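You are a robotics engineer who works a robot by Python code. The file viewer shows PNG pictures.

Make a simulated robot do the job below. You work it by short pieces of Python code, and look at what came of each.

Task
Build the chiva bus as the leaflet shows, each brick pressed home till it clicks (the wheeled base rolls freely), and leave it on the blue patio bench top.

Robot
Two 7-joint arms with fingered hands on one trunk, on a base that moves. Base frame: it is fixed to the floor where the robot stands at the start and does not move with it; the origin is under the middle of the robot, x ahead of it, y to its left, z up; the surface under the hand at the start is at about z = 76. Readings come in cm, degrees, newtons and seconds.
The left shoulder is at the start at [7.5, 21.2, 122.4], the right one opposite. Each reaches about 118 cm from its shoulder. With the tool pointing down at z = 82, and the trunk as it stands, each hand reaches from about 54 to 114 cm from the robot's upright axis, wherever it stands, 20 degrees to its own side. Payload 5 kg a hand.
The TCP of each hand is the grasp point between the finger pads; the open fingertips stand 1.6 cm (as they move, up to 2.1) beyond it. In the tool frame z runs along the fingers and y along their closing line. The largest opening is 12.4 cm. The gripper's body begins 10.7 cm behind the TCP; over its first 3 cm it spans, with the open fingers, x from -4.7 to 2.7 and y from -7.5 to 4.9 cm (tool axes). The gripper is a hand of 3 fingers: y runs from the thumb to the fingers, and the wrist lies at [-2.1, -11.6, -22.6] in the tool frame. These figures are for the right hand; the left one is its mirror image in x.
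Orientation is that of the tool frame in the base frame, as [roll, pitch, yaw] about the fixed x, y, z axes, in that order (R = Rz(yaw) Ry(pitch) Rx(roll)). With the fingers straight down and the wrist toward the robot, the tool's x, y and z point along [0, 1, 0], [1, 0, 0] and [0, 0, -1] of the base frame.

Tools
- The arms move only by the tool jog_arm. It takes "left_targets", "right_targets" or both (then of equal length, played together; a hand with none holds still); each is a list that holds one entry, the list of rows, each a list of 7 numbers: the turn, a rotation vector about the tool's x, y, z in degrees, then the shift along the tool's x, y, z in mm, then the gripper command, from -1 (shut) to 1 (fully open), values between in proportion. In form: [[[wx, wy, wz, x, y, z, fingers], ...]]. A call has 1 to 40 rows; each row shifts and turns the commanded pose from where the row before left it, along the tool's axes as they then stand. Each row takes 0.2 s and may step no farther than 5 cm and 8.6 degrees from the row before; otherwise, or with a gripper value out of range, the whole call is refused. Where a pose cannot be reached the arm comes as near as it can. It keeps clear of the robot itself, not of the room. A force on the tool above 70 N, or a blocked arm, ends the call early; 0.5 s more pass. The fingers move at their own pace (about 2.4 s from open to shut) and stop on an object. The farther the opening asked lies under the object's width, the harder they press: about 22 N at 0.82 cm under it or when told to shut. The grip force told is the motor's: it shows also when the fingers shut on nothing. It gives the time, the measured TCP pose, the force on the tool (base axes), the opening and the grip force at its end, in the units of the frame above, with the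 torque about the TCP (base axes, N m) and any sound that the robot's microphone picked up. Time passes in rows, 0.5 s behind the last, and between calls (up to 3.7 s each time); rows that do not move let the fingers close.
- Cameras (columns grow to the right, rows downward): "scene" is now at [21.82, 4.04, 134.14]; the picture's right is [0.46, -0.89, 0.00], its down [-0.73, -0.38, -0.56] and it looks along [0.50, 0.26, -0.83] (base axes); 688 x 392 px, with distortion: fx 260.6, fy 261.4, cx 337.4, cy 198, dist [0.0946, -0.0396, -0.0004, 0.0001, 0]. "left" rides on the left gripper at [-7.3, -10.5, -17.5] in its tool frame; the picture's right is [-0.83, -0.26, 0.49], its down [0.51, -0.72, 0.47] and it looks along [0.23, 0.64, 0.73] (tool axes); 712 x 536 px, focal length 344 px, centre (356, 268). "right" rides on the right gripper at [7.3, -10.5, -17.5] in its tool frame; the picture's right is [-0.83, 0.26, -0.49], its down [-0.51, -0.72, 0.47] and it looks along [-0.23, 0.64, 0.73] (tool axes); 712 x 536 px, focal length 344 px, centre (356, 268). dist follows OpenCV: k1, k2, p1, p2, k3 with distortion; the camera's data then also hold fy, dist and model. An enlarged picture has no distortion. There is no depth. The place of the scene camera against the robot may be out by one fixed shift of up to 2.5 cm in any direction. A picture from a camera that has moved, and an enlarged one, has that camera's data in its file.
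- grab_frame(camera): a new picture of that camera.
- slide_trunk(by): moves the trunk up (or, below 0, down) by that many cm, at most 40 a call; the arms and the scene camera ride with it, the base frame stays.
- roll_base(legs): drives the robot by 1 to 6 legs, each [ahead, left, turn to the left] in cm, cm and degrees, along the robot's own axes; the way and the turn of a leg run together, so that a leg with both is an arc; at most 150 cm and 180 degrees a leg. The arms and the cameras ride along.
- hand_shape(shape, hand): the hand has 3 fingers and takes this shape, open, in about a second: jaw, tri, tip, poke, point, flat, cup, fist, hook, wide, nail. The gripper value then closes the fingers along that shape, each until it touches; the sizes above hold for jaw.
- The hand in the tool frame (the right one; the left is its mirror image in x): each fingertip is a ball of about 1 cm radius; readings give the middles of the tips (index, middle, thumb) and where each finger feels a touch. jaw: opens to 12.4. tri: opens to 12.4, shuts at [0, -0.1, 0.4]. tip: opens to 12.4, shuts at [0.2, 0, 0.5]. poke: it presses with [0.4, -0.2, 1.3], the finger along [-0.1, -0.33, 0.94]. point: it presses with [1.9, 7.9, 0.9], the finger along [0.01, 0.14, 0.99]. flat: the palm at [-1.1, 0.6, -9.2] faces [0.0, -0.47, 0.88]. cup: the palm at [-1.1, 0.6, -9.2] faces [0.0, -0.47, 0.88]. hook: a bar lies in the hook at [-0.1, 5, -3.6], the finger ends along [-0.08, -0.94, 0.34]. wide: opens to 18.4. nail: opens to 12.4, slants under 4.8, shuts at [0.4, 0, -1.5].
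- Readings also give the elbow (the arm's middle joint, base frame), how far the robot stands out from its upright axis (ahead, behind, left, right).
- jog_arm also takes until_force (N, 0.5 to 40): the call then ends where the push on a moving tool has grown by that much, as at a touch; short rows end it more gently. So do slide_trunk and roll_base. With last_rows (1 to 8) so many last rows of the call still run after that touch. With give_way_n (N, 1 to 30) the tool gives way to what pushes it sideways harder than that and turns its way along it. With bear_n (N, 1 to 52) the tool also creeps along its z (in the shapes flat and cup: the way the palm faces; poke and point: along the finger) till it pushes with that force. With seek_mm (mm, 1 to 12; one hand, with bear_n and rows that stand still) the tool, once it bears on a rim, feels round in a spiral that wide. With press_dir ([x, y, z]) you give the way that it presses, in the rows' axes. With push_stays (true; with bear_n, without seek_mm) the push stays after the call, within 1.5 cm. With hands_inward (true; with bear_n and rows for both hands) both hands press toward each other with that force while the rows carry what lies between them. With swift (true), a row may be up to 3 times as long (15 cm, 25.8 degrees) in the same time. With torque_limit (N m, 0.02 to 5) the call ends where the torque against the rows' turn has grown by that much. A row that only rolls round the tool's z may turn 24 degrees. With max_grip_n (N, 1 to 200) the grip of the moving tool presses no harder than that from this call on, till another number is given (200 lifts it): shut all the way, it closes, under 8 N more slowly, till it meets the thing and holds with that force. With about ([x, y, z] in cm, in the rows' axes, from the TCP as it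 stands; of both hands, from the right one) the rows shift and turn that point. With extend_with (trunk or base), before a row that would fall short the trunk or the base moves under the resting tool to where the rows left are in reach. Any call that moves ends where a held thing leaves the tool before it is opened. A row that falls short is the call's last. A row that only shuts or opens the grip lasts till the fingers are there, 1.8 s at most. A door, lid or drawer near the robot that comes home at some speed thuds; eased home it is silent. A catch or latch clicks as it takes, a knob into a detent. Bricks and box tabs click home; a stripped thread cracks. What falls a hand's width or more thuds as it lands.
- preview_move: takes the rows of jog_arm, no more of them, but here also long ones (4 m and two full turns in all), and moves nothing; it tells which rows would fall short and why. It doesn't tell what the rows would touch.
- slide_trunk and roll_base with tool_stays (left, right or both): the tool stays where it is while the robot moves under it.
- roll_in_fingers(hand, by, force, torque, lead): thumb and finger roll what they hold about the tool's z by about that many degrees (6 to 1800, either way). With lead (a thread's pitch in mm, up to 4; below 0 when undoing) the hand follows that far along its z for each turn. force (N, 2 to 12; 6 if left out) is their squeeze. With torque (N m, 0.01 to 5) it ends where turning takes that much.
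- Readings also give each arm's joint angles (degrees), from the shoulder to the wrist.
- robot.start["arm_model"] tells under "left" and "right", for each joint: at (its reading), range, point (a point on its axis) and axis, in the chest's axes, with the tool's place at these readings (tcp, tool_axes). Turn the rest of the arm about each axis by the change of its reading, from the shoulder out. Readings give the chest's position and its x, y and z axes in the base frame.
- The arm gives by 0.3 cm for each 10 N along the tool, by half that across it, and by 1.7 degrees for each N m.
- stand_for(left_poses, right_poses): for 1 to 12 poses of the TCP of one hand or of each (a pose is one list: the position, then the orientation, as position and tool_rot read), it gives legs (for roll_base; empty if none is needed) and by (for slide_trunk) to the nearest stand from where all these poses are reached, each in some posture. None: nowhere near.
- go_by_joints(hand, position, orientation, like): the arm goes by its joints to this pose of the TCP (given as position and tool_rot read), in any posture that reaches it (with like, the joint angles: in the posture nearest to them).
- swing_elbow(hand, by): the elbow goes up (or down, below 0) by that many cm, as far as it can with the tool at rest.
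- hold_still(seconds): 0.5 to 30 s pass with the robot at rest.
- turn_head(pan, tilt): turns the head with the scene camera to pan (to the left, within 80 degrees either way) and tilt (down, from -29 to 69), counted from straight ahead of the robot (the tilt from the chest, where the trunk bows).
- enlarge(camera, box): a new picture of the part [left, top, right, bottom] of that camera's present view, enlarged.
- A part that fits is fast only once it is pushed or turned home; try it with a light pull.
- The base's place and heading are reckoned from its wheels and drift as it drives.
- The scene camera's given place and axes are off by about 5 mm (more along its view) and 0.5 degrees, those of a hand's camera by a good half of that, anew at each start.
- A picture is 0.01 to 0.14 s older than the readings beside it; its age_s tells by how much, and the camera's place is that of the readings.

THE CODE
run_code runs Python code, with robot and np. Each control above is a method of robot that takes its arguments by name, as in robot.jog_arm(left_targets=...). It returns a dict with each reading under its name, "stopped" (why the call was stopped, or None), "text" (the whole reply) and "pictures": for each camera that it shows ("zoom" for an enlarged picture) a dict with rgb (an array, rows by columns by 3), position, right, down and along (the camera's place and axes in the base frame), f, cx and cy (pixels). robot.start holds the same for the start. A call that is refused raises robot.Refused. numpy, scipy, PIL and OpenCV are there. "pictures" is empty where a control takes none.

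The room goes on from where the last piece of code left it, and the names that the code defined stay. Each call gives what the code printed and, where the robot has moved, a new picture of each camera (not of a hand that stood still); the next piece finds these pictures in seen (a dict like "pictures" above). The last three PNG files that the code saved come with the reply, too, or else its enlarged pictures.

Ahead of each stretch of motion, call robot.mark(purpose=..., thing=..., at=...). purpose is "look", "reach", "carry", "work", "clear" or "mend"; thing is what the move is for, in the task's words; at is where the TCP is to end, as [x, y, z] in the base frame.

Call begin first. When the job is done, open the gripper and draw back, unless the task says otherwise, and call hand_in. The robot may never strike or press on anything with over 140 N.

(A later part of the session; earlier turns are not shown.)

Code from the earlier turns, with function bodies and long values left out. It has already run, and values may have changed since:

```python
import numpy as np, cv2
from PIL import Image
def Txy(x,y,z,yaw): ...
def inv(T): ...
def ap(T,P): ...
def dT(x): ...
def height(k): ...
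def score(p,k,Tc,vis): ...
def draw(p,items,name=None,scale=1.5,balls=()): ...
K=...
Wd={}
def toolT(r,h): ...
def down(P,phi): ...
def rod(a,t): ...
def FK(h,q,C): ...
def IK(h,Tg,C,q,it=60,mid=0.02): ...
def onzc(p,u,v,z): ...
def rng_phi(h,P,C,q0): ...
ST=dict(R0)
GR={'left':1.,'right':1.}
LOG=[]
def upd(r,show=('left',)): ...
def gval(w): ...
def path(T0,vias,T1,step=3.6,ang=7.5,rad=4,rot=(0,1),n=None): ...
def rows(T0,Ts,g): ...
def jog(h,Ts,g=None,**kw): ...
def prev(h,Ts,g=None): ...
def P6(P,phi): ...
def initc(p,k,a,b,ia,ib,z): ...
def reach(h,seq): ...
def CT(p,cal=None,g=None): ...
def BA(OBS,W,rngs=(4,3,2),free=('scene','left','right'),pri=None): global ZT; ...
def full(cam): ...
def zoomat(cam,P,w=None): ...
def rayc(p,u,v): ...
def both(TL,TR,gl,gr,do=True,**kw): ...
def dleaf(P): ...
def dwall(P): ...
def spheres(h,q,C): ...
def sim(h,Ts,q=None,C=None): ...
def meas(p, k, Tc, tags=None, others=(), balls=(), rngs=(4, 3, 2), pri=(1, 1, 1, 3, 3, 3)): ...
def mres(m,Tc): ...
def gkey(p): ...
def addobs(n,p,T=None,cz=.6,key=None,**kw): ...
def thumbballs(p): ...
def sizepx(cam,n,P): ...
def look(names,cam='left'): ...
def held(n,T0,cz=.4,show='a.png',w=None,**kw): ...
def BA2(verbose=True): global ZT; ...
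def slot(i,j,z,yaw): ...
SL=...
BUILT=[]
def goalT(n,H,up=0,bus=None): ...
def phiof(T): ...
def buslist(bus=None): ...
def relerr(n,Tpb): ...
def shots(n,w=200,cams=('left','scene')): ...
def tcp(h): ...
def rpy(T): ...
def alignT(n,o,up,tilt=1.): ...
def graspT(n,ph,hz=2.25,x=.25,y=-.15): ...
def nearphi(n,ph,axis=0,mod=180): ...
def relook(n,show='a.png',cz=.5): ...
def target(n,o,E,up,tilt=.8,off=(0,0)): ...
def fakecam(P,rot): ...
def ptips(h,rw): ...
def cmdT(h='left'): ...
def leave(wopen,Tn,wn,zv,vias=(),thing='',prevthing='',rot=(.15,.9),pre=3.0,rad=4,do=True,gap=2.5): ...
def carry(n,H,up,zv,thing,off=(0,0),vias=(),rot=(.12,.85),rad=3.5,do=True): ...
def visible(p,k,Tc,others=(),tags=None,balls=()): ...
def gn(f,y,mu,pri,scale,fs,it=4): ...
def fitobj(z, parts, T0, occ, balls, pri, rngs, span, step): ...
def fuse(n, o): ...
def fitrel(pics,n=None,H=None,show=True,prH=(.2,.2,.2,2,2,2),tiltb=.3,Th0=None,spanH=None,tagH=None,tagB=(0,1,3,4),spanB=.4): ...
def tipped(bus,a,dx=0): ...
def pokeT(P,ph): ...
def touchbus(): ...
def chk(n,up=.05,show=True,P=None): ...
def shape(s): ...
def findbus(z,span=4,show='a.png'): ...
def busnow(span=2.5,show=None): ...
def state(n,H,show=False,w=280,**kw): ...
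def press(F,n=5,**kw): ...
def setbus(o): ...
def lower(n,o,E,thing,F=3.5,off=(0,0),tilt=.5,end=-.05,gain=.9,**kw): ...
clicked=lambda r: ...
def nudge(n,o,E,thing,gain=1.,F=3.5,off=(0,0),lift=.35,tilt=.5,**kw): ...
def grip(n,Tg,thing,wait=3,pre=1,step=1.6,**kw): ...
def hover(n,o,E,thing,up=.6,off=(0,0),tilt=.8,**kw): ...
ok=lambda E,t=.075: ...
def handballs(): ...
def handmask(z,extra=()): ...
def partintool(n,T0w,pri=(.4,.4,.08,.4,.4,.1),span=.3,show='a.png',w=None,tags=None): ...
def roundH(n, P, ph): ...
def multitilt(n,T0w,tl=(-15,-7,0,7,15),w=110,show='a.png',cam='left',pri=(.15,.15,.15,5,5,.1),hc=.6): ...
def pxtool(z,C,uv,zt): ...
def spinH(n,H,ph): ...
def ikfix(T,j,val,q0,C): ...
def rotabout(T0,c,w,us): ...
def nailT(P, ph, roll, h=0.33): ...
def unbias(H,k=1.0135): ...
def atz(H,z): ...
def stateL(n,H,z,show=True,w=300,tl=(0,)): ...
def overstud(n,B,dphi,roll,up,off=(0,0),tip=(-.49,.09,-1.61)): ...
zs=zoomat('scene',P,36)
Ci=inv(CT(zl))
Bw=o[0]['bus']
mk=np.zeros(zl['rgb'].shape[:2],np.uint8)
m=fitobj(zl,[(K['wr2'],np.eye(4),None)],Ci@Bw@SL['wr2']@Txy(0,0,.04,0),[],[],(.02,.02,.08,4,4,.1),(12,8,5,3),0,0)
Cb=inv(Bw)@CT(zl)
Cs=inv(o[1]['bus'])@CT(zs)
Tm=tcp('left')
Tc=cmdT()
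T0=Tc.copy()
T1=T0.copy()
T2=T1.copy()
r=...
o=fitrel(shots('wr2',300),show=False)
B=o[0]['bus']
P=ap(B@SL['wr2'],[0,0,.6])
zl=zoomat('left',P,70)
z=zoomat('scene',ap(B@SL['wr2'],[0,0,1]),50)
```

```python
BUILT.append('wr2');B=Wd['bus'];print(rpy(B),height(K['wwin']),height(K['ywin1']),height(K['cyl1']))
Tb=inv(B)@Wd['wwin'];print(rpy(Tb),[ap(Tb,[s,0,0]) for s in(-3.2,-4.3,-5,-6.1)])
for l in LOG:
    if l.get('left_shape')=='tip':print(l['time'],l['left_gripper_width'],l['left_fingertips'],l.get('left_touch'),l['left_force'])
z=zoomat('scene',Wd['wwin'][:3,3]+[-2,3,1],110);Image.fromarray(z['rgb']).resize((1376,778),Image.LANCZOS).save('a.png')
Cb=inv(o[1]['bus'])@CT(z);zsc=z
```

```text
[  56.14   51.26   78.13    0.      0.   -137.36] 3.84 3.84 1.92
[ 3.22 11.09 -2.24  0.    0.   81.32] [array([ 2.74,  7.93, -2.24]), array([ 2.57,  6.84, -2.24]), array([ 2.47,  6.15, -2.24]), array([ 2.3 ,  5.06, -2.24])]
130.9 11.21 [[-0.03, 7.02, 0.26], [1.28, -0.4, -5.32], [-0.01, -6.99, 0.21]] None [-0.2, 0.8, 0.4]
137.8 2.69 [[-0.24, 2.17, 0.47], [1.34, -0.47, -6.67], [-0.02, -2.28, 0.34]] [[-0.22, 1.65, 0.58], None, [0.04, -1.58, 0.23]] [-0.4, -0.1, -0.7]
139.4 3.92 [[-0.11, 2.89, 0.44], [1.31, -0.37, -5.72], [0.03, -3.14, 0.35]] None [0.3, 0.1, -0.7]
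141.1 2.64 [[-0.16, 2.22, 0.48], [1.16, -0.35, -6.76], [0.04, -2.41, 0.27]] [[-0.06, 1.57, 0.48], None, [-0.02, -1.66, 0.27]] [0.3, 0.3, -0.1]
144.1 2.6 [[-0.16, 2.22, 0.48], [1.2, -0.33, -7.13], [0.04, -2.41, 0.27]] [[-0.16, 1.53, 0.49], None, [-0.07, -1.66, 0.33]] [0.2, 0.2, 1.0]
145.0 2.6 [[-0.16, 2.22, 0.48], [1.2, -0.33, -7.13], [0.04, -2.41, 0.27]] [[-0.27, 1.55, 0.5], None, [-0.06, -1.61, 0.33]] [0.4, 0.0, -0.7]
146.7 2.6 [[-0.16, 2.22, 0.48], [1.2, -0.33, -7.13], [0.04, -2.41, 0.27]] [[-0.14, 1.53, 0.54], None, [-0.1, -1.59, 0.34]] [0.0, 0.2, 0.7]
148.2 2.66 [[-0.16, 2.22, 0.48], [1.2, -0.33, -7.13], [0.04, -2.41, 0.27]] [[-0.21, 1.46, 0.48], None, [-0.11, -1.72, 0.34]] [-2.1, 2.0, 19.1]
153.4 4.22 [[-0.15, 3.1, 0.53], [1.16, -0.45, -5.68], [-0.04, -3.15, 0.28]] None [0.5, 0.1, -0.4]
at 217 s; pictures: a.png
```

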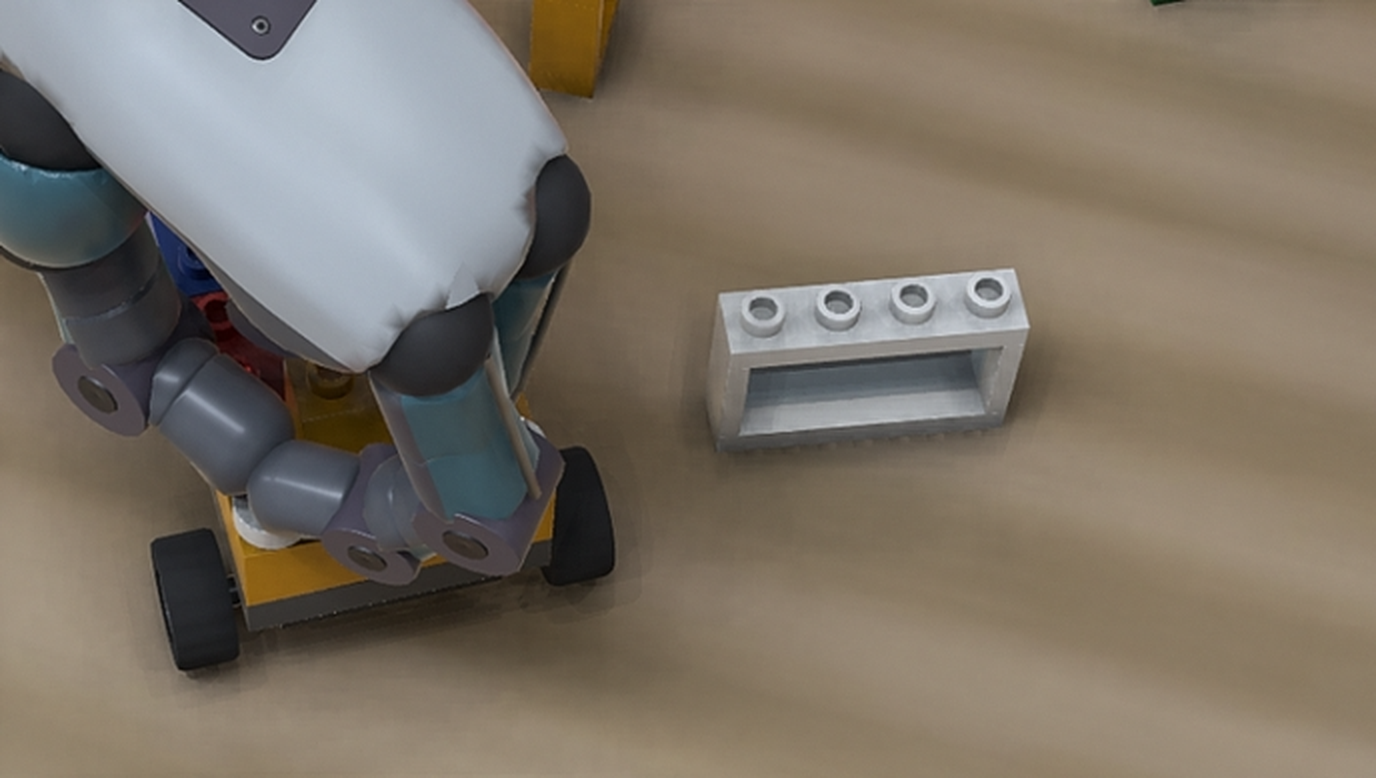

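```python
Tg=graspT('wwin',nearphi('wwin',-56),2.7,-.08,-.05)
r=leave(0,Tg,7.7,87,thing='white windscreen',pre=4.3,rad=3)
busnow();print(relook('wwin'))
```

```text
cmd-meas [-0.14  0.07 -0.34] [ 0.04  0.03 -0.17] 6
left leaf (24.2, 'hand', 5) wall (22.9, 'palm', 6) err 0.0 q [ 106.   57. -103.  119.   62.  -37.   15.] elbow [ 36.22  88.44 115.13]
t 218.9 stopped None ["left joints allow a turn about the tool's z of: [190.0, -140.0]", 'stops so far: 1']
   left [61.43, 40.78, 82.82] [-179.9, 0.1, 33.7] F [-1.3, -0.7, 0.2] M [0.0, 0.0, -0.03] w 7.5 g 0.1 [[0.06, 4.76, 0.48], [1.28, -0.36, -5.8], [0.01, -4.88, 0.41]] [118.8, 56.0, -113.7, 120.9, 66.4, -34.0, 18.0] []
  elbow [37.31, 88.13, 121.28] err [ 0.13 -0.12  0.07]
[array([337.49,   0.2 ,  -0.1 ,   0.  ]), array([290.64,   0.1 ,  -0.1 ,   0.  ])] [array([240.46,  -1.4 ,  -0.1 ,   0.  ])]
scene: bus N2044 e0.28 [  55.92   51.17   78.18    0.08   -0.01 -137.39]
bus [  55.91   51.17   78.13    0.      0.   -137.39]
wwin 358 0.22 moved [0.01 0.12 0.17] -0.07
0.1666359301189999
at 219 s; pictures: scene, left, a.png
```

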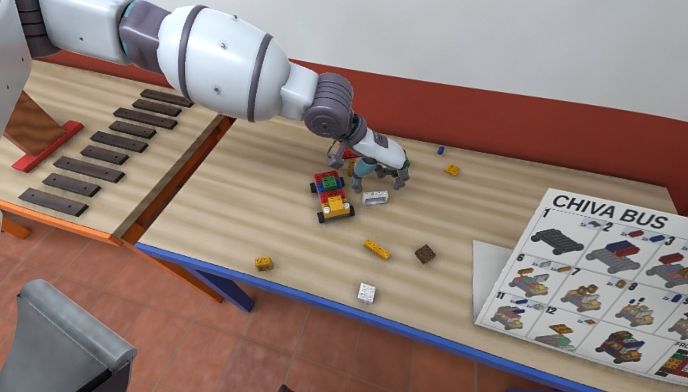

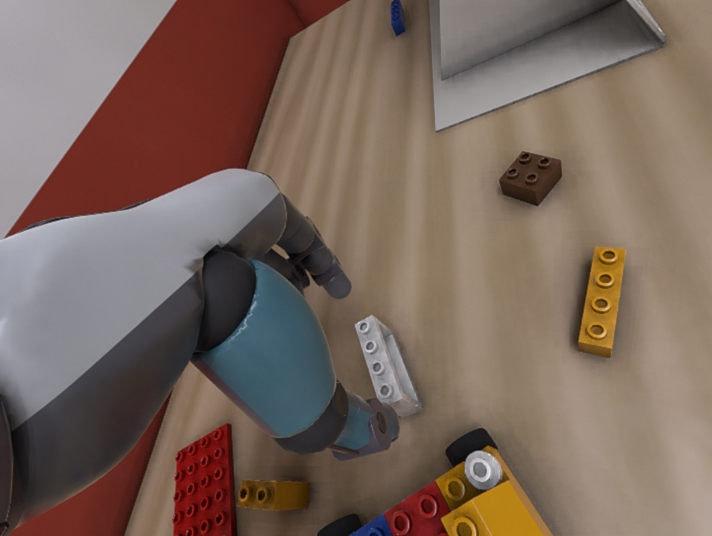

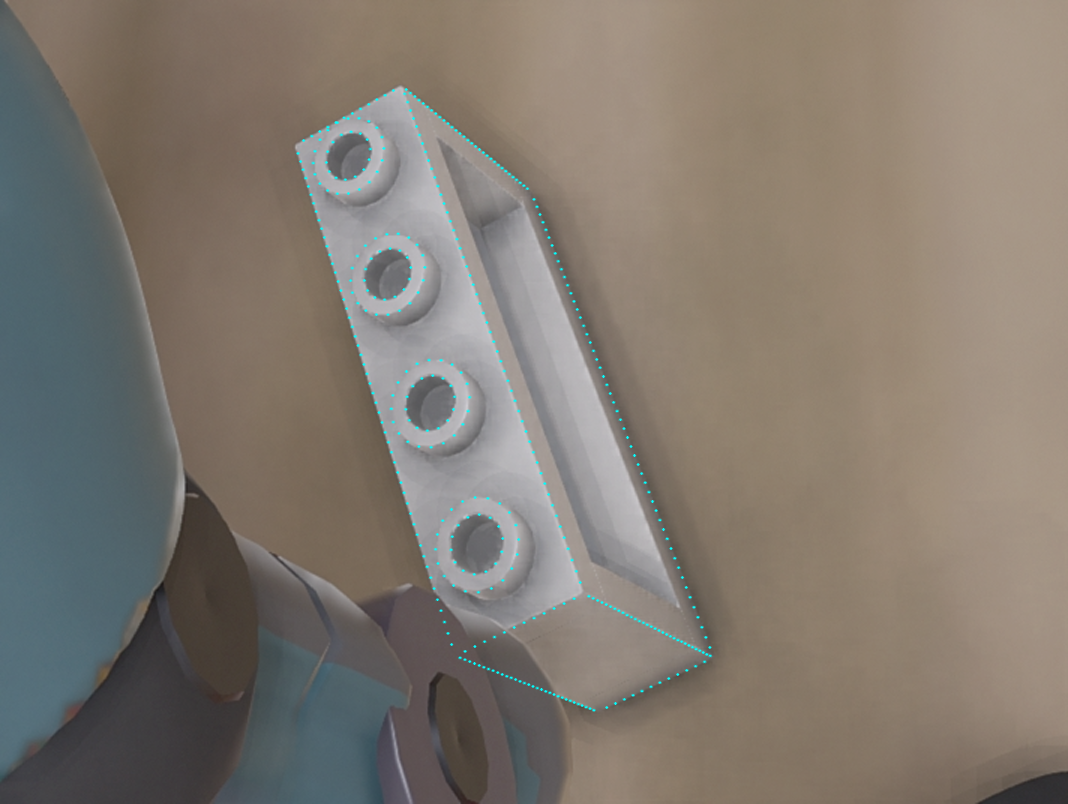

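```python
def grip2(Tg,thing,w,wait=3,pre=1,step=1.6,**kw):
    Tm=tcp('left');Ts=path(Tm,[],Tg,step=step)
    robot.mark(purpose='reach',thing=thing,at=[float(a) for a in Tg[:3,3]])
    rw=rows(Tm,Ts+[Tg]*(wait+pre),[GR['left']]*(len(Ts)+pre)+[gval(w)]*wait);GR['left']=gval(w)
    return upd(robot.jog_arm(left_targets=[rw],**kw))
Tg=graspT('wwin',nearphi('wwin',-56),2.7,-.02,-.05)
r=grip2(Tg,'white windscreen',5.1,max_grip_n=200)
H=held('wwin',Wd['wwin']);print(phiof(goalT('wwin',H)))
```

```text
t 221.5 stopped None ["left joints allow a turn about the tool's z of: [10.0, -140.0]", 'stops so far: 1']
   left [61.2, 41.24, 78.45] [-179.9, 0.0, 33.7] F [0.4, -0.1, 0.0] M [0.01, -0.01, -0.01] w 6.3 g 21.7 [[-0.06, 3.92, -0.09], [1.29, -0.48, -6.66], [-0.08, -3.73, -0.6]] [114.2, 55.1, -114.5, 118.5, 61.4, -31.1, 19.4] [('left_touch', [[-0.1, 3.25, -0.13], None, [-0.1, -3.11, -0.64]])]
wwin N 315 e 0.32 world [61.43 40.84 75.57] rpy [ -1.24  -1.51 -57.12] in tool [-0.11  0.29  2.93] sd [0.02 0.01 0.03 0.08 0.13 0.07]
-46.362385056685255
at 222 s; pictures: scene, left, a.png
```

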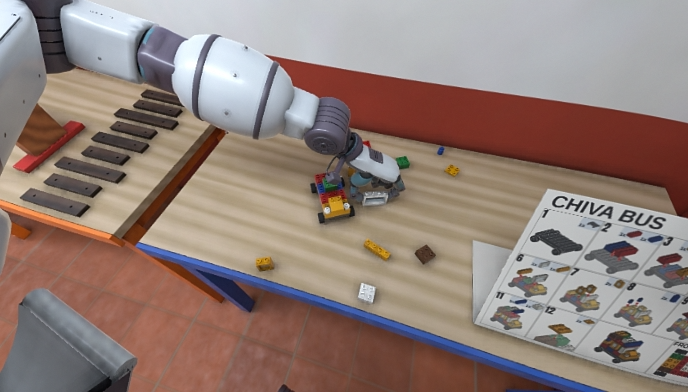

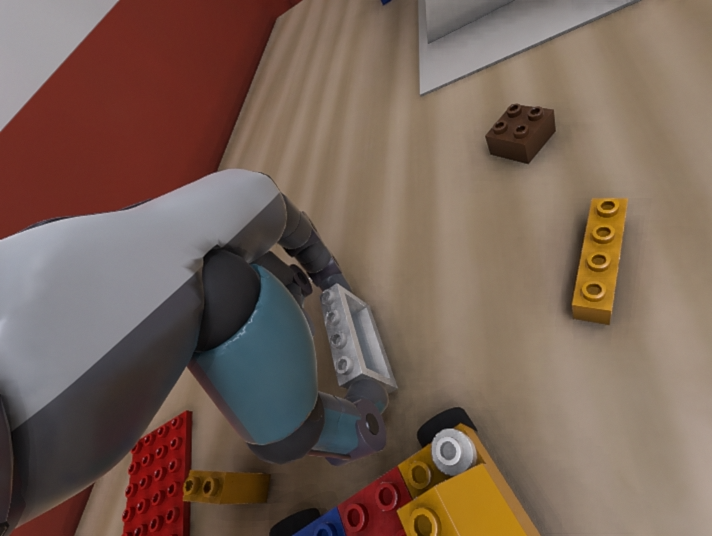

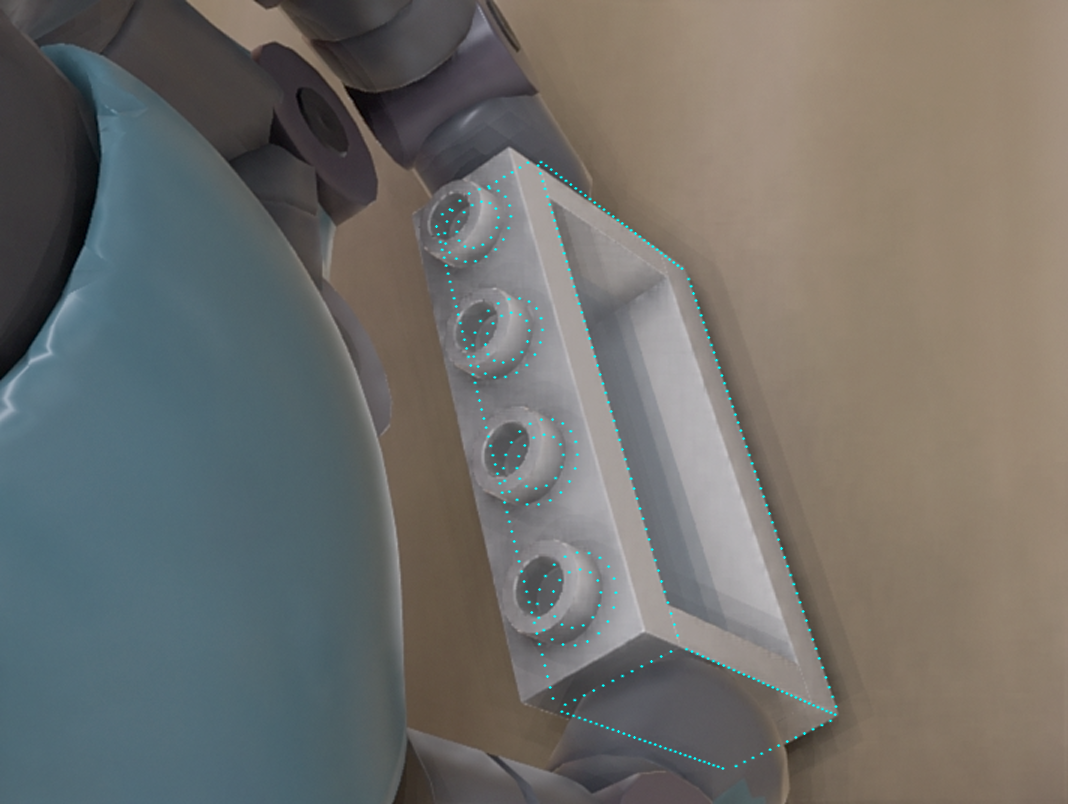

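```python
def multifit(n,T0w,dz=(0,),rx=(0,),ry=(0,),w=None,show='a.png',pri=(.25,.25,.25,3,3,2),hc=2.,span=.3,tags=(0,1,3,4)):
    P=T0w[:3,3]+[0,0,height(K[n])*.7];zz=zoomat('left',P,w or sizepx('left',n,P));handmask(zz);Ci=inv(CT(zz));Tt=Ci@tcp('left');Bf,Bt=handballs();bl=[(ap(Tt,c),r*.9) for c,r in Bt]
    res=[]
    for d in dz:
      for a in rx:
        for b in ry:
            T=T0w@Txy(0,0,hc+d,0)@dT(np.array([0,0,0,a,b,0.]))@Txy(0,0,-hc,0)
            m=fitobj(zz,[(K[n],np.eye(4),tags)],Ci@T,[],bl,pri,(8,5,3,2),span,span/5)
            v=visible(zz,K[n],m['Tc'],[],tags,bl);res.append((score(zz,K[n],m['Tc'],v),d,a,b,m))
    res.sort(key=lambda t:-t[0])
    for s,d,a,b,m in res[:3]:print(round(s,2),d,a,b,m['N'],round(m['e'],2),rpy(CT(zz)@m['Tc']),(inv(Tt)@m['Tc'])[:3,3])
    if show:draw(zz,[(K[n],res[0][-1]['Tc'])],show,balls=bl)
    return inv(Tt)@res[0][-1]['Tc']
H=multifit('wwin',Wd['wwin'],dz=(0,.4),rx=(-5,0,5),ry=(-3,0,3))
z=zoomat('scene',Wd['wwin'][:3,3]+[0,0,2],80);Image.fromarray(z['rgb']).save('b.png')
```

```text
0.33 0 -5 0 261 0.41 [ 61.    41.01  76.33  -4.76   1.52 -55.94] [-0.38 -0.09  2.17]
0.33 0.4 0 0 260 0.4 [ 61.01  41.    76.32  -4.7    1.49 -55.98] [-0.37 -0.08  2.18]
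0.33 0.4 0 -3 260 0.39 [ 61.01  41.    76.32  -4.71   1.45 -55.97] [-0.37 -0.08  2.18]
at 222 s; pictures: a.png, b.png
```

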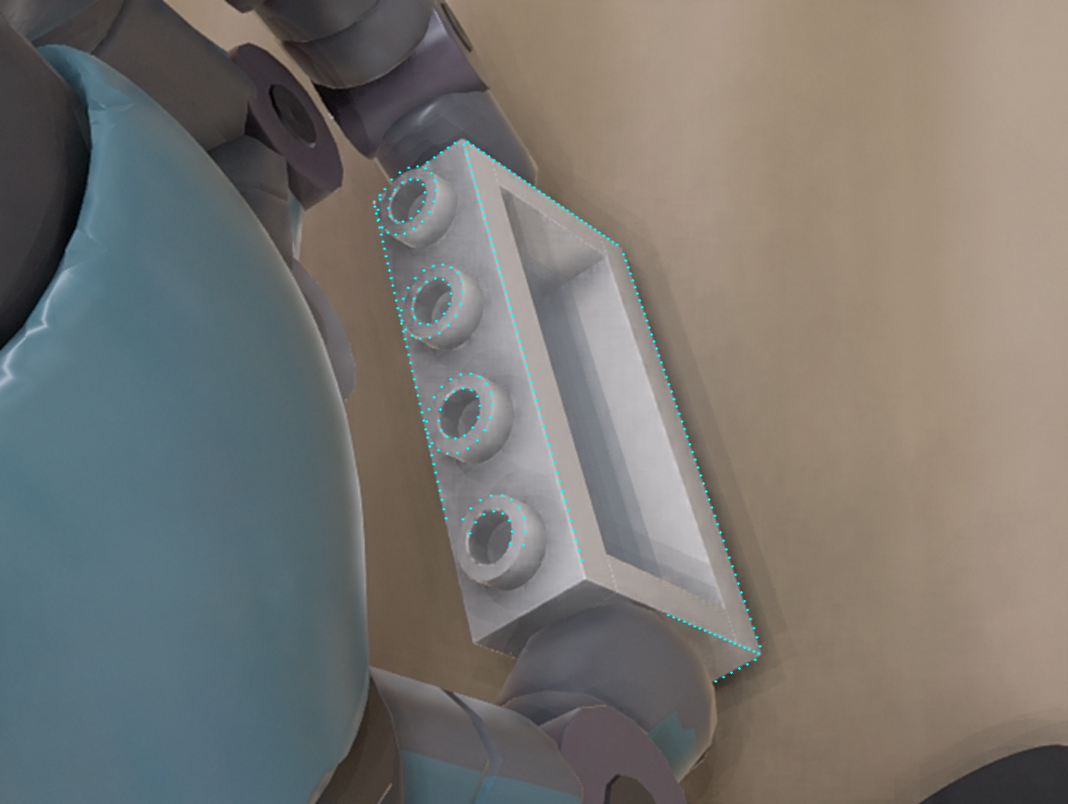

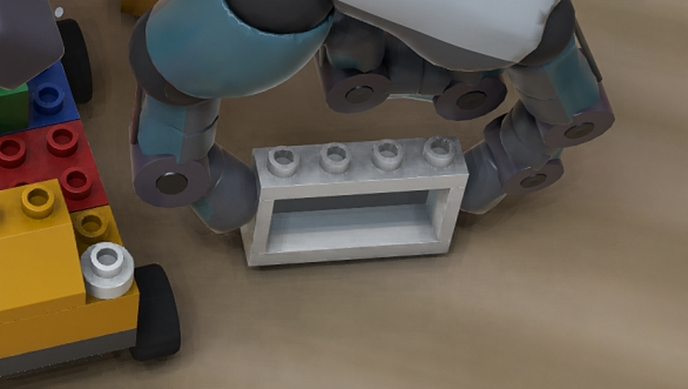

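```python
r=carry('wwin',H,1.2,86.4,'white windscreen',off=(-.45,0),rad=2.5)
H=multifit('wwin',tcp('left')@H,rx=(-3,0,3),show=None)
o,E=state('wwin',H,True,w=320)
```

```text
cmd-meas [-0.11  0.04 -0.08] [ 0.31  0.13 -0.16] 6
left leaf (24.6, 'hand', 2) wall (23.0, 'palm', 0) err 0.0 q [ 107.   74. -103.  134.   51.  -40.   24.] elbow [ 23.89  95.25 118.74]
phi -47.70022039878132 8
t 223.6 stopped None ["left joints allow a turn about the tool's z of: [220.0, -130.0]", 'stops so far: 1']
   left [54.71, 49.79, 84.35] [178.4, -4.8, 42.3] F [-0.6, -0.4, 0.1] M [0.02, -0.02, 0.0] w 6.35 g 22.0 [[-0.06, 3.92, -0.09], [1.29, -0.24, -7.13], [-0.08, -3.73, -0.6]] [115.2, 72.8, -112.1, 133.6, 49.6, -38.1, 27.4] [('left_touch', [[-0.1, 3.33, -0.16], None, [-0.11, -3.15, -0.64]])]
  elbow [25.1, 94.77, 120.58] err [ 0.2  -0.16 -0.03]
0.37 0 -3 0 266 0.45 [ 55.11  49.59  81.86   0.66  -1.58 -48.72] [-0.16  0.26  2.53]
0.36 0 0 0 266 0.4 [ 55.12  49.59  81.85   0.76  -1.66 -48.77] [-0.15  0.27  2.54]
0.36 0 3 0 267 0.44 [ 55.08  49.6   81.88   0.75  -1.5  -48.62] [-0.17  0.23  2.5 ]
left: bus N850 e0.32 [  56.04   51.26   78.16    0.23   -0.02 -137.5 ] | part N264 e0.40 off [-0.63  0.68  0.75  1.68  0.72 -1.38] in tool [-0.12  0.32  2.59]
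scene: bus N1043 e0.30 [  55.91   51.16   78.19    0.08   -0.04 -137.46] | part N255 e0.39 off [-0.67  0.42  0.8   0.67  1.02 -0.9 ] in tool [-0.23  0.06  2.5 ]
fused [-0.41  0.37  1.05  0.52 -0.11 -0.66] sd [0.02 0.02 0.03 0.22 0.24 0.19] chi2 22.2
at 224 s; pictures: scene, left, a.png, b.png
```

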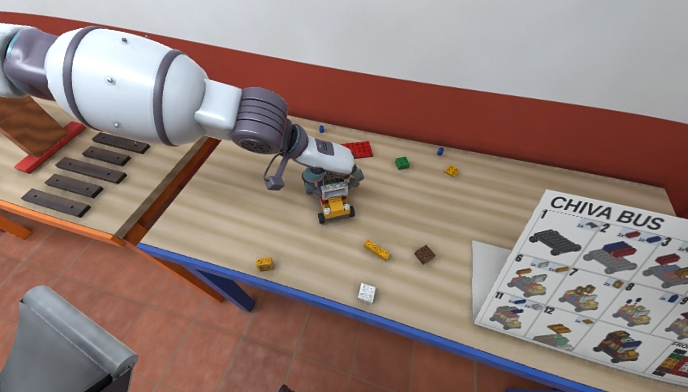

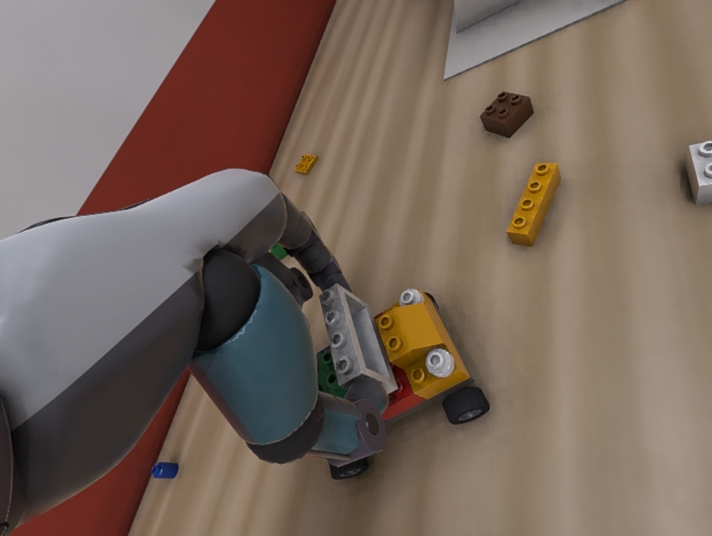

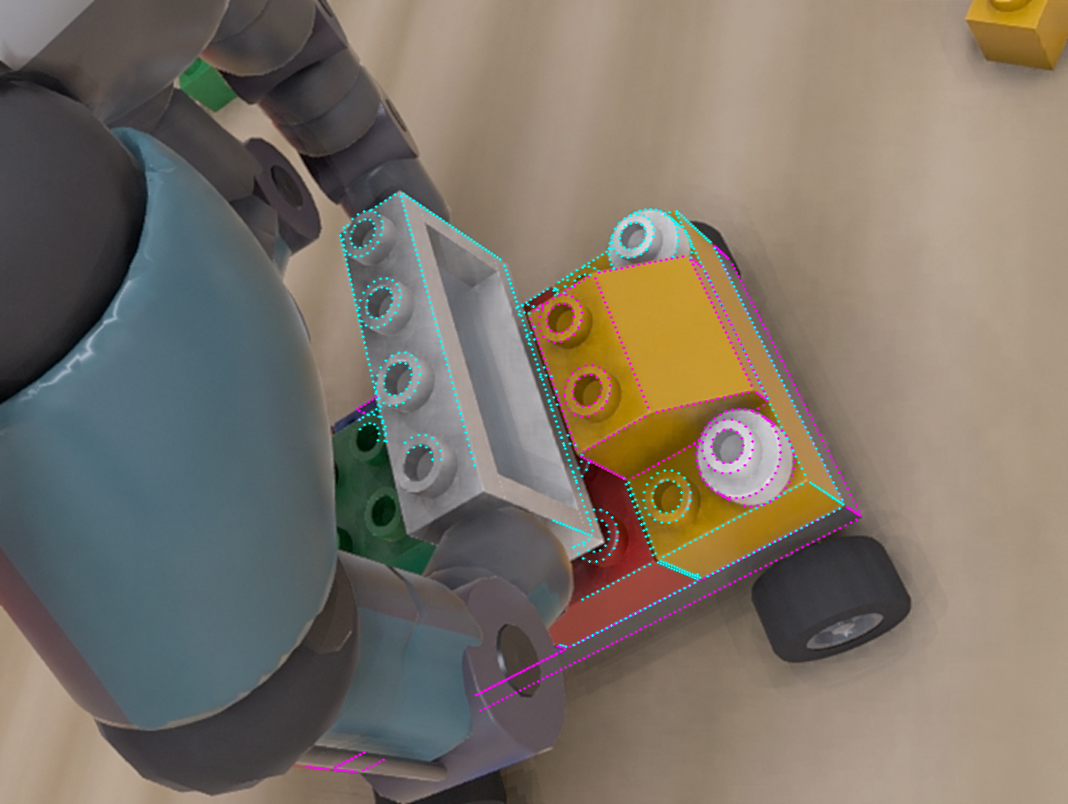

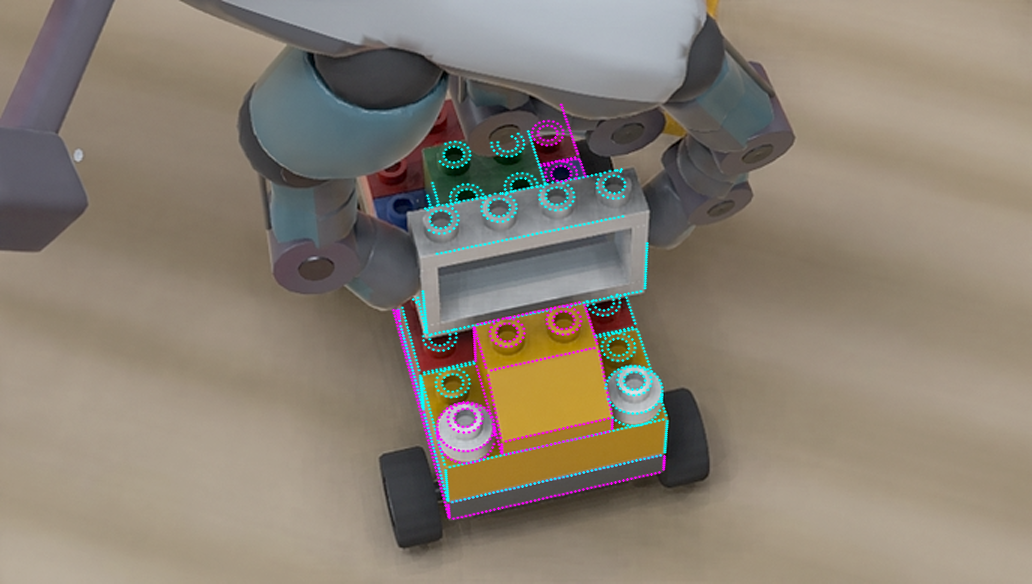

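```python
o,E=hover('wwin',o,E,'white windscreen',up=.62,off=(-.06,0),w=320)
o,E=lower('wwin',o,E,'white windscreen',F=4,show=True,w=320)
```

```text
t 224.6 stopped None ["left joints allow a turn about the tool's z of: [220.0, -130.0]", 'stops so far: 1']
   left [54.15, 49.86, 84.03] [178.9, -4.9, 42.7] F [0.6, 0.0, 1.0] M [0.02, 0.0, -0.01] w 6.35 g 21.8 [[-0.06, 3.92, -0.09], [1.29, -0.24, -7.13], [-0.08, -3.73, -0.6]] [114.5, 73.1, -112.0, 134.2, 48.2, -39.0, 28.6] [('left_touch', [[-0.13, 3.33, 0.0], None, [-0.07, -3.05, -0.6]])]
left: bus N728 e0.23 [  56.     51.19   78.16    0.19    0.06 -137.39] | part N264 e0.37 off [-0.27  0.13  0.45  1.35  0.82 -1.  ] in tool [-0.12  0.31  2.57]
scene: bus N952 e0.29 [  55.92   51.16   78.19    0.04    0.02 -137.46] | part N255 e0.36 off [-0.29 -0.15  0.5   0.12  1.11 -0.37] in tool [-0.17  0.01  2.47]
fused [-0.05 -0.18  0.73  0.05 -0.06 -0.16] sd [0.02 0.02 0.03 0.23 0.24 0.2 ] chi2 26.1
t 226.3 stopped stopped in row 6 (left hand): the force on the tool changed by as much as was asked; the commanded pose now lies on the row's line, as far along as the tool got ["left joints allow a turn about the tool's z of: [220.0, -130.0]", 'stops so far: 1', "stopped in row 6 (left hand): the force on the tool changed by as much as was asked; the commanded pose now lies on the row's line, as far along as the tool got"]
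   left [54.26, 49.84, 83.55] [178.8, -5.0, 43.3] F [0.3, 0.1, -0.1] M [-0.01, -0.04, 0.0] w 6.3 g 21.3 [[-0.06, 3.92, -0.09], [1.29, -0.24, -7.13], [-0.08, -3.73, -0.6]] [113.5, 72.6, -111.6, 134.0, 46.9, -39.0, 30.0] [('left_touch', [[-0.13, 3.29, -0.13], None, [-0.08, -3.0, -0.65]])]
left: bus N735 e0.25 [  55.96   51.22   78.21    0.18    0.1  -136.98] | part N266 e0.41 off [-0.27  0.37  0.01  1.43  0.82 -1.28] in tool [-0.13  0.32  2.54]
scene: bus N967 e0.33 [  55.9    51.15   78.16   -0.02   -0.06 -137.12] | part N257 e0.34 off [-0.25  0.1   0.14  0.49  1.33 -0.53] in tool [-0.22  0.06  2.45]
fused [-0.06  0.07  0.3   0.33  0.11 -0.46] sd [0.02 0.02 0.03 0.23 0.25 0.2 ] chi2 21.3
at 226 s; pictures: scene, left, a.png, b.png
```

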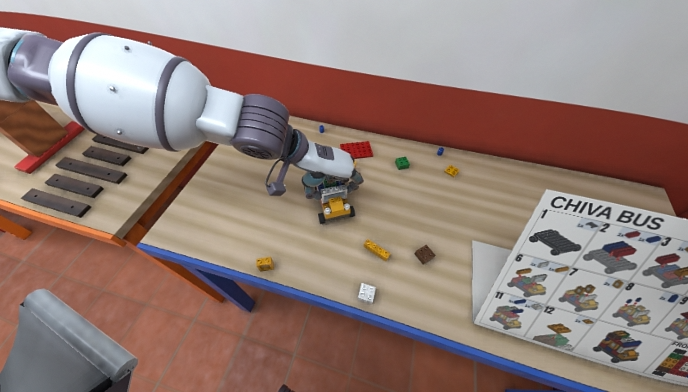

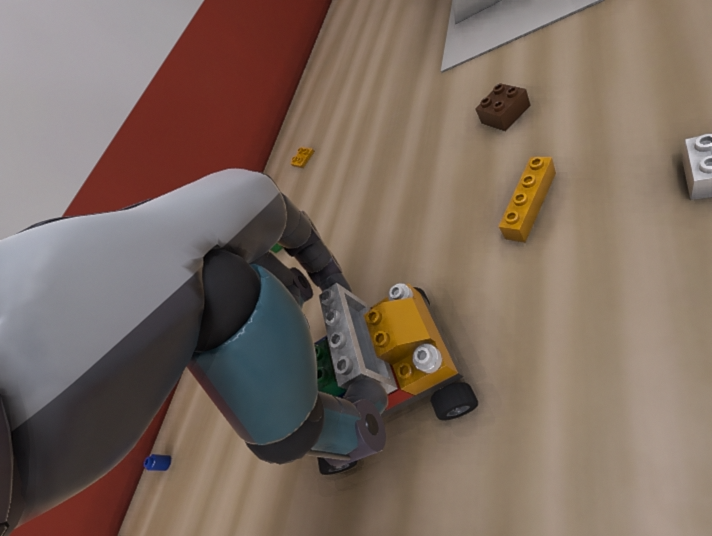

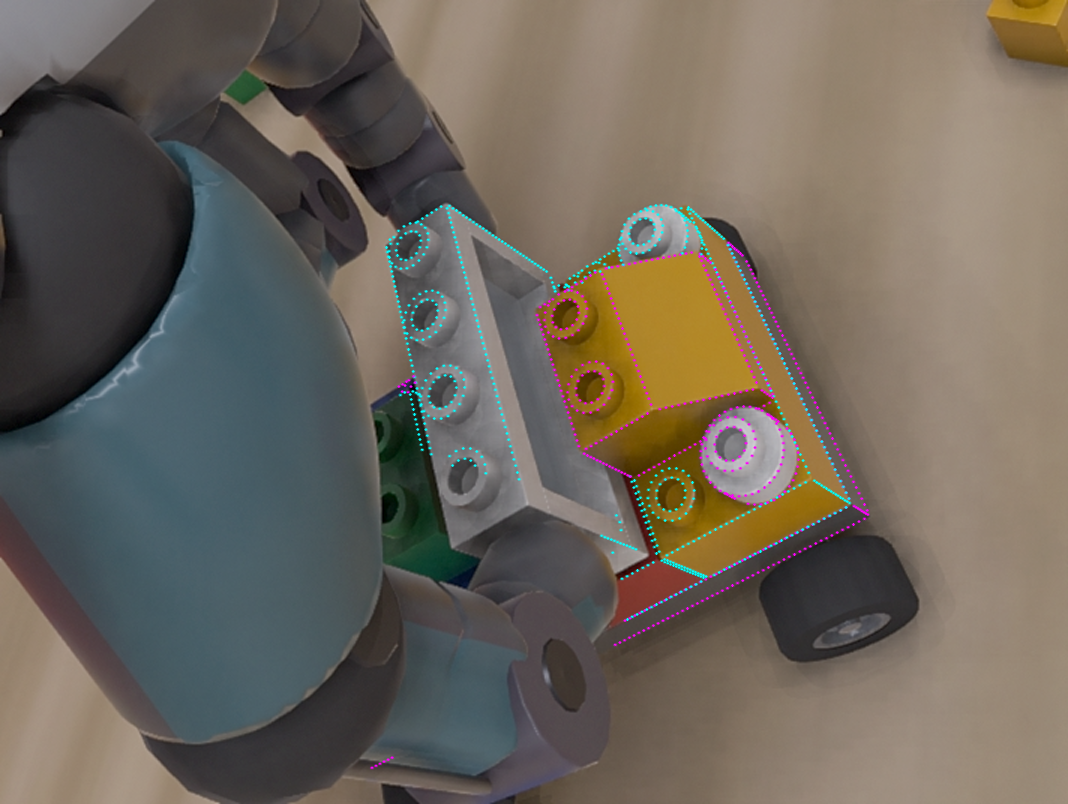

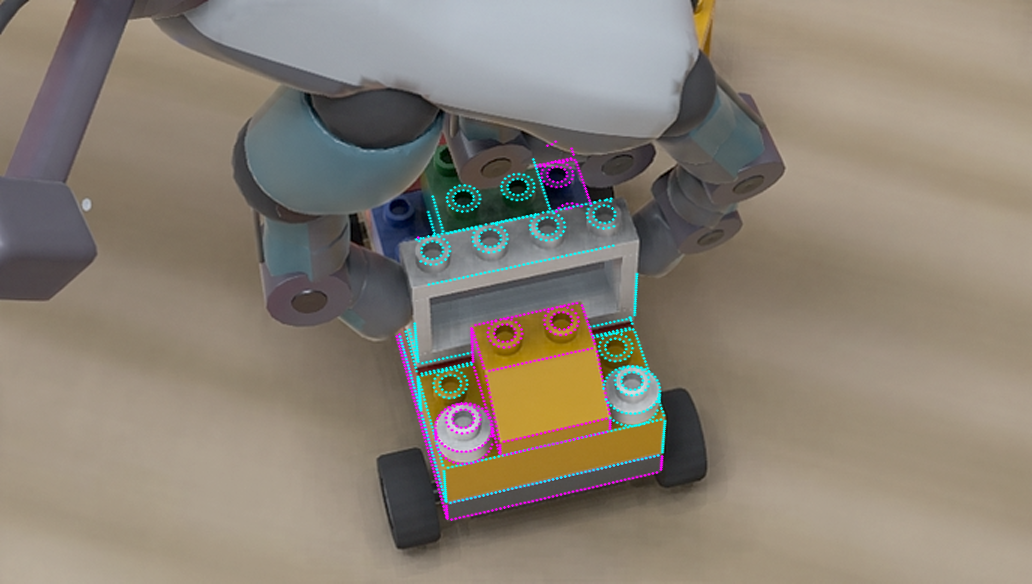

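```python
setbus(o);B=o[0]['bus']
z=zoomat('left',ap(B,[2.6,-3.1,3.1]),70);Image.fromarray(z['rgb']).save('a.png')
z=zoomat('scene',ap(B,[3.2,0,3.3]),42);Image.fromarray(z['rgb']).resize((1376,778),Image.LANCZOS).save('b.png')
```

```text
at 226 s; pictures: a.png, b.png
```

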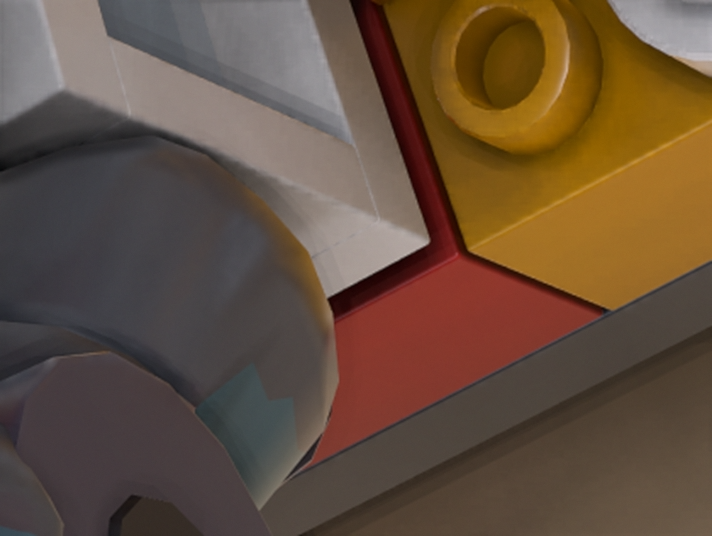

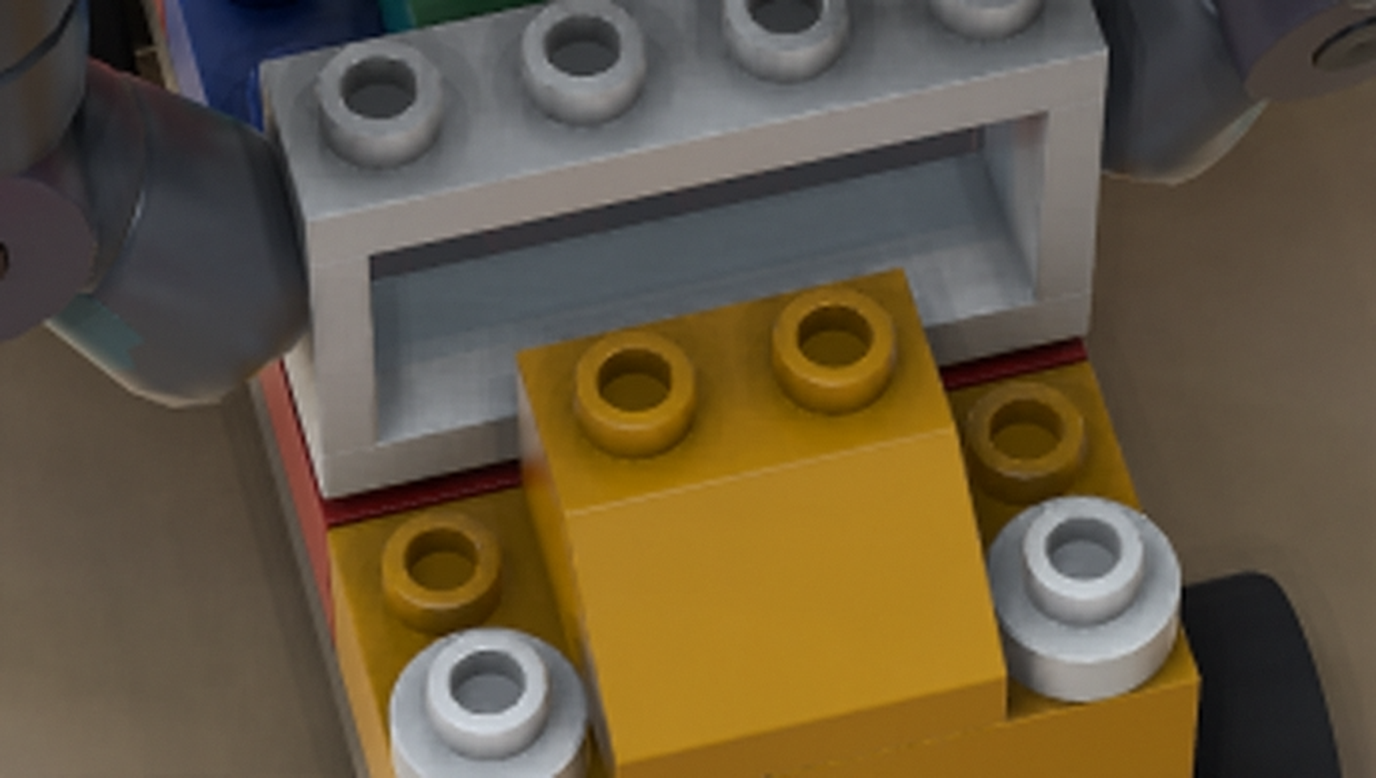

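```python
robot.mark(purpose='work',thing='white windscreen',at=[float(a) for a in tcp('left')[:3,3]-[0,0,.3]])
r=press(17,5);print(clicked(r))
o,E=state('wwin',o[0]['H'],False,w=320)
z=zoomat('scene',ap(B,[3.2,0,3.3]),42);Image.fromarray(z['rgb']).resize((1376,778),Image.LANCZOS).save('b.png')
```

```text
t 227.8 stopped None ["left joints allow a turn about the tool's z of: [220.0, -130.0]", 'heard: click', 'stops so far: 1']
   left [54.23, 49.59, 83.06] [178.4, -4.9, 43.3] F [-0.4, 0.5, 15.9] M [-0.04, -0.05, 0.01] w 6.24 g 21.9 [[-0.09, 3.84, -0.19], [1.29, -0.24, -7.13], [-0.16, -3.74, -0.62]] [112.5, 72.5, -111.4, 133.8, 45.5, -38.6, 30.7] [('left_touch', [[-0.05, 3.32, -0.13], None, [-0.14, -3.01, -0.68]])]
True
left: bus N713 e0.25 [  55.94   51.05   78.22    0.11    0.   -137.22] | part N252 e0.39 off [-0.31  0.43 -0.34  2.3   1.04 -1.48] in tool [-0.06  0.39  2.45]
scene: bus N937 e0.31 [  55.79   51.06   78.18   -0.03    0.01 -137.1 ] | part N249 e0.38 off [-0.25  0.09 -0.19  0.93  1.29 -0.47] in tool [-0.2  -0.04  2.31]
fused [-0.06  0.08 -0.02  0.92  0.15 -0.61] sd [0.02 0.02 0.03 0.23 0.26 0.2 ] chi2 29.7
at 228 s; pictures: scene, left, b.png
```

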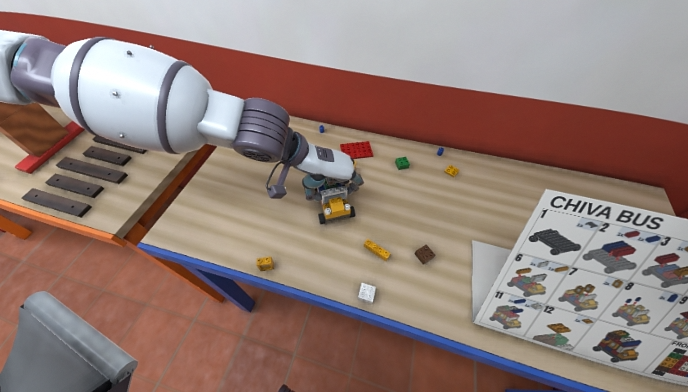

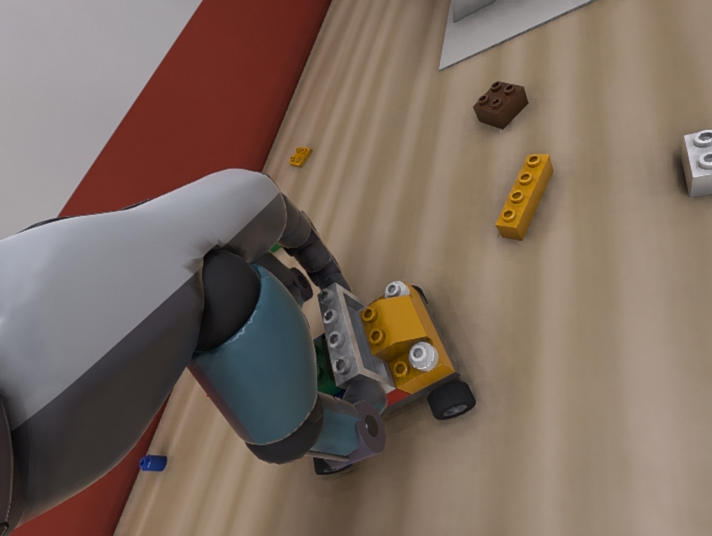

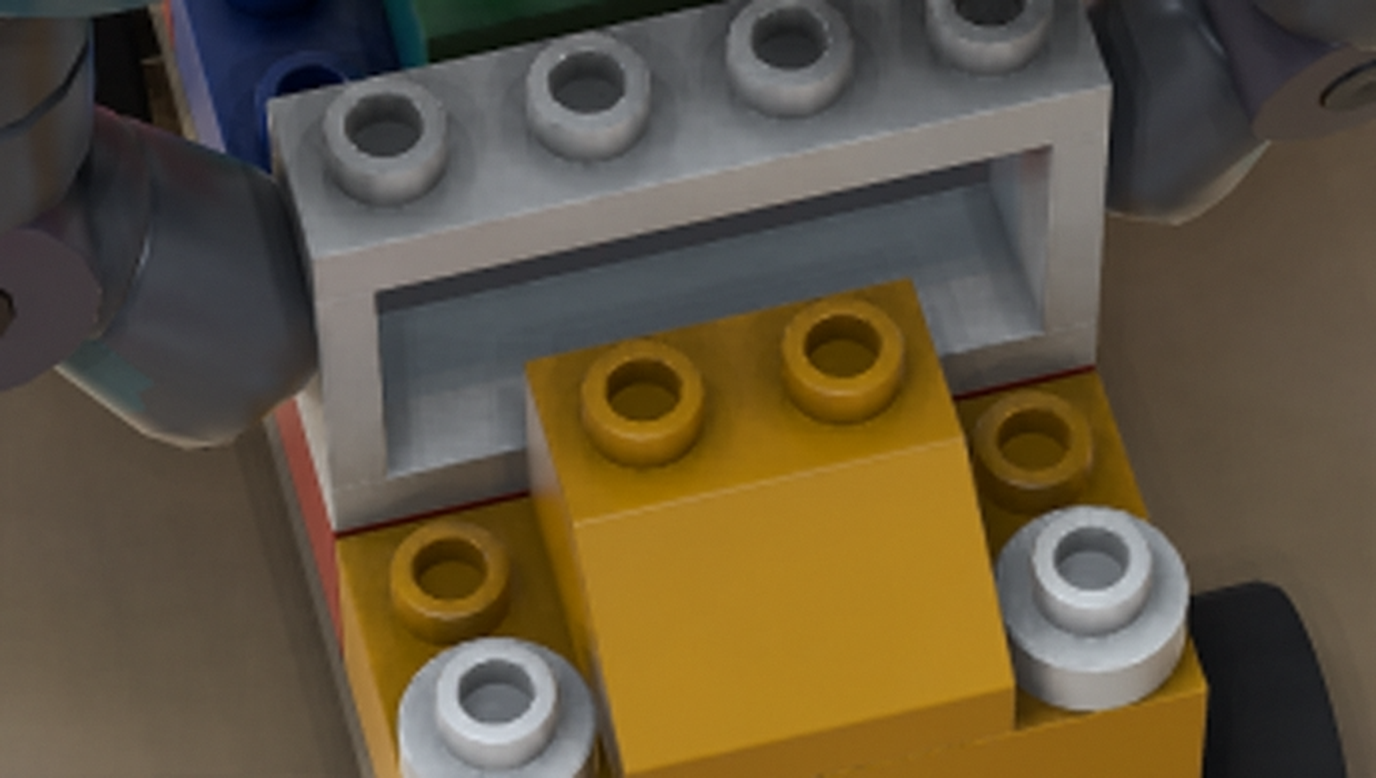

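```python
BUILT.append('wwin');setbus(o)
def unload(thing,dz=-.03):
    Tm=tcp('left');Tc=cmdT();T0=Tc.copy();T0[:3,3]=Tm[:3,3]+[0,0,dz]
    robot.mark(purpose='clear',thing=thing,at=[float(a) for a in T0[:3,3]+[0,0,4]])
    return upd(robot.jog_arm(left_targets=[rows(Tc,[T0],GR['left'])]))
unload('white windscreen');r=shape('tip')
Tg=graspT('yel14',nearphi('yel14',-98),2.05,-.08,-.05)
r=leave(0,Tg,7.6,87.8,thing='yellow 1x4 brick',pre=3.0,rad=3,gap=3.5)
busnow();print(relook('yel14'))
```

```text
cmd-meas [-0.05  0.23 -0.74] [ 0.17 -0.17  0.1 ] 5
t 228.3 stopped None ["left joints allow a turn about the tool's z of: [220.0, -130.0]", 'stops so far: 1']
   left [54.3, 49.66, 83.18] [178.7, -4.8, 43.2] F [-0.3, 1.1, 2.5] M [-0.01, -0.06, -0.02] w 6.24 g 22.0 [[-0.09, 3.84, -0.19], [1.29, -0.24, -7.13], [-0.07, -3.88, -0.72]] [112.7, 72.4, -111.2, 133.9, 46.1, -39.0, 30.4] [('left_touch', [[-0.09, 3.21, -0.16], None, [-0.09, -3.08, -0.55]])]
t 229.2 stopped None ['stops so far: 1']
   left [54.31, 49.5, 83.1] [178.8, -4.9, 43.3] F [0.1, -0.1, -0.2] M [-0.02, -0.01, 0.0] w 11.2 g 0.0 [[-0.06, 6.74, 0.47], [1.24, -0.4, -5.68], [-0.03, -6.97, 0.34]] [112.6, 72.2, -111.3, 133.7, 46.0, -39.0, 30.5] []
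  cmd-meas [-0.09  0.03 -0.08] [ 0.01 -0.13  0.18] 5
left leaf (17.8, 'hand', 8) wall (29.3, 'hand', 0) err 0.0 q [ 101.   52. -102.  123.   88.  -43.  -35.] elbow [ 38.13  86.03 112.96]
t 232.3 stopped None ["left joints allow a turn about the tool's z of: [180.0, -160.0]", 'stops so far: 1']
   left [48.56, 34.65, 80.77] [-179.8, 0.0, -8.3] F [0.4, -0.2, -0.4] M [0.02, -0.02, 0.02] w 7.6 g 0.1 [[0.03, 4.86, 0.42], [1.27, -0.33, -5.65], [0.01, -4.89, 0.4]] [115.7, 50.6, -114.8, 125.3, 93.3, -36.1, -33.5] []
  elbow [40.67, 85.44, 119.92] err [ 0.17 -0.28 -0.1 ]
[array([274.13,   0.1 ,  -0.1 ,   0.  ]), array([247.62,   0.1 ,   0.  ,  -1.2 ])] [array([195.02,   0.7 ,  -0.1 ,   0.  ])]
scene: bus N1740 e0.30 [  55.79   51.04   78.15   -0.      0.03 -136.99]
bus [  55.76   51.02   78.13    0.      0.   -136.99]
yel14 345 0.22 moved [ 0.15 -0.08 -0.02] -0.18
-0.020855262924058593
at 232 s; pictures: scene, left, a.png
```

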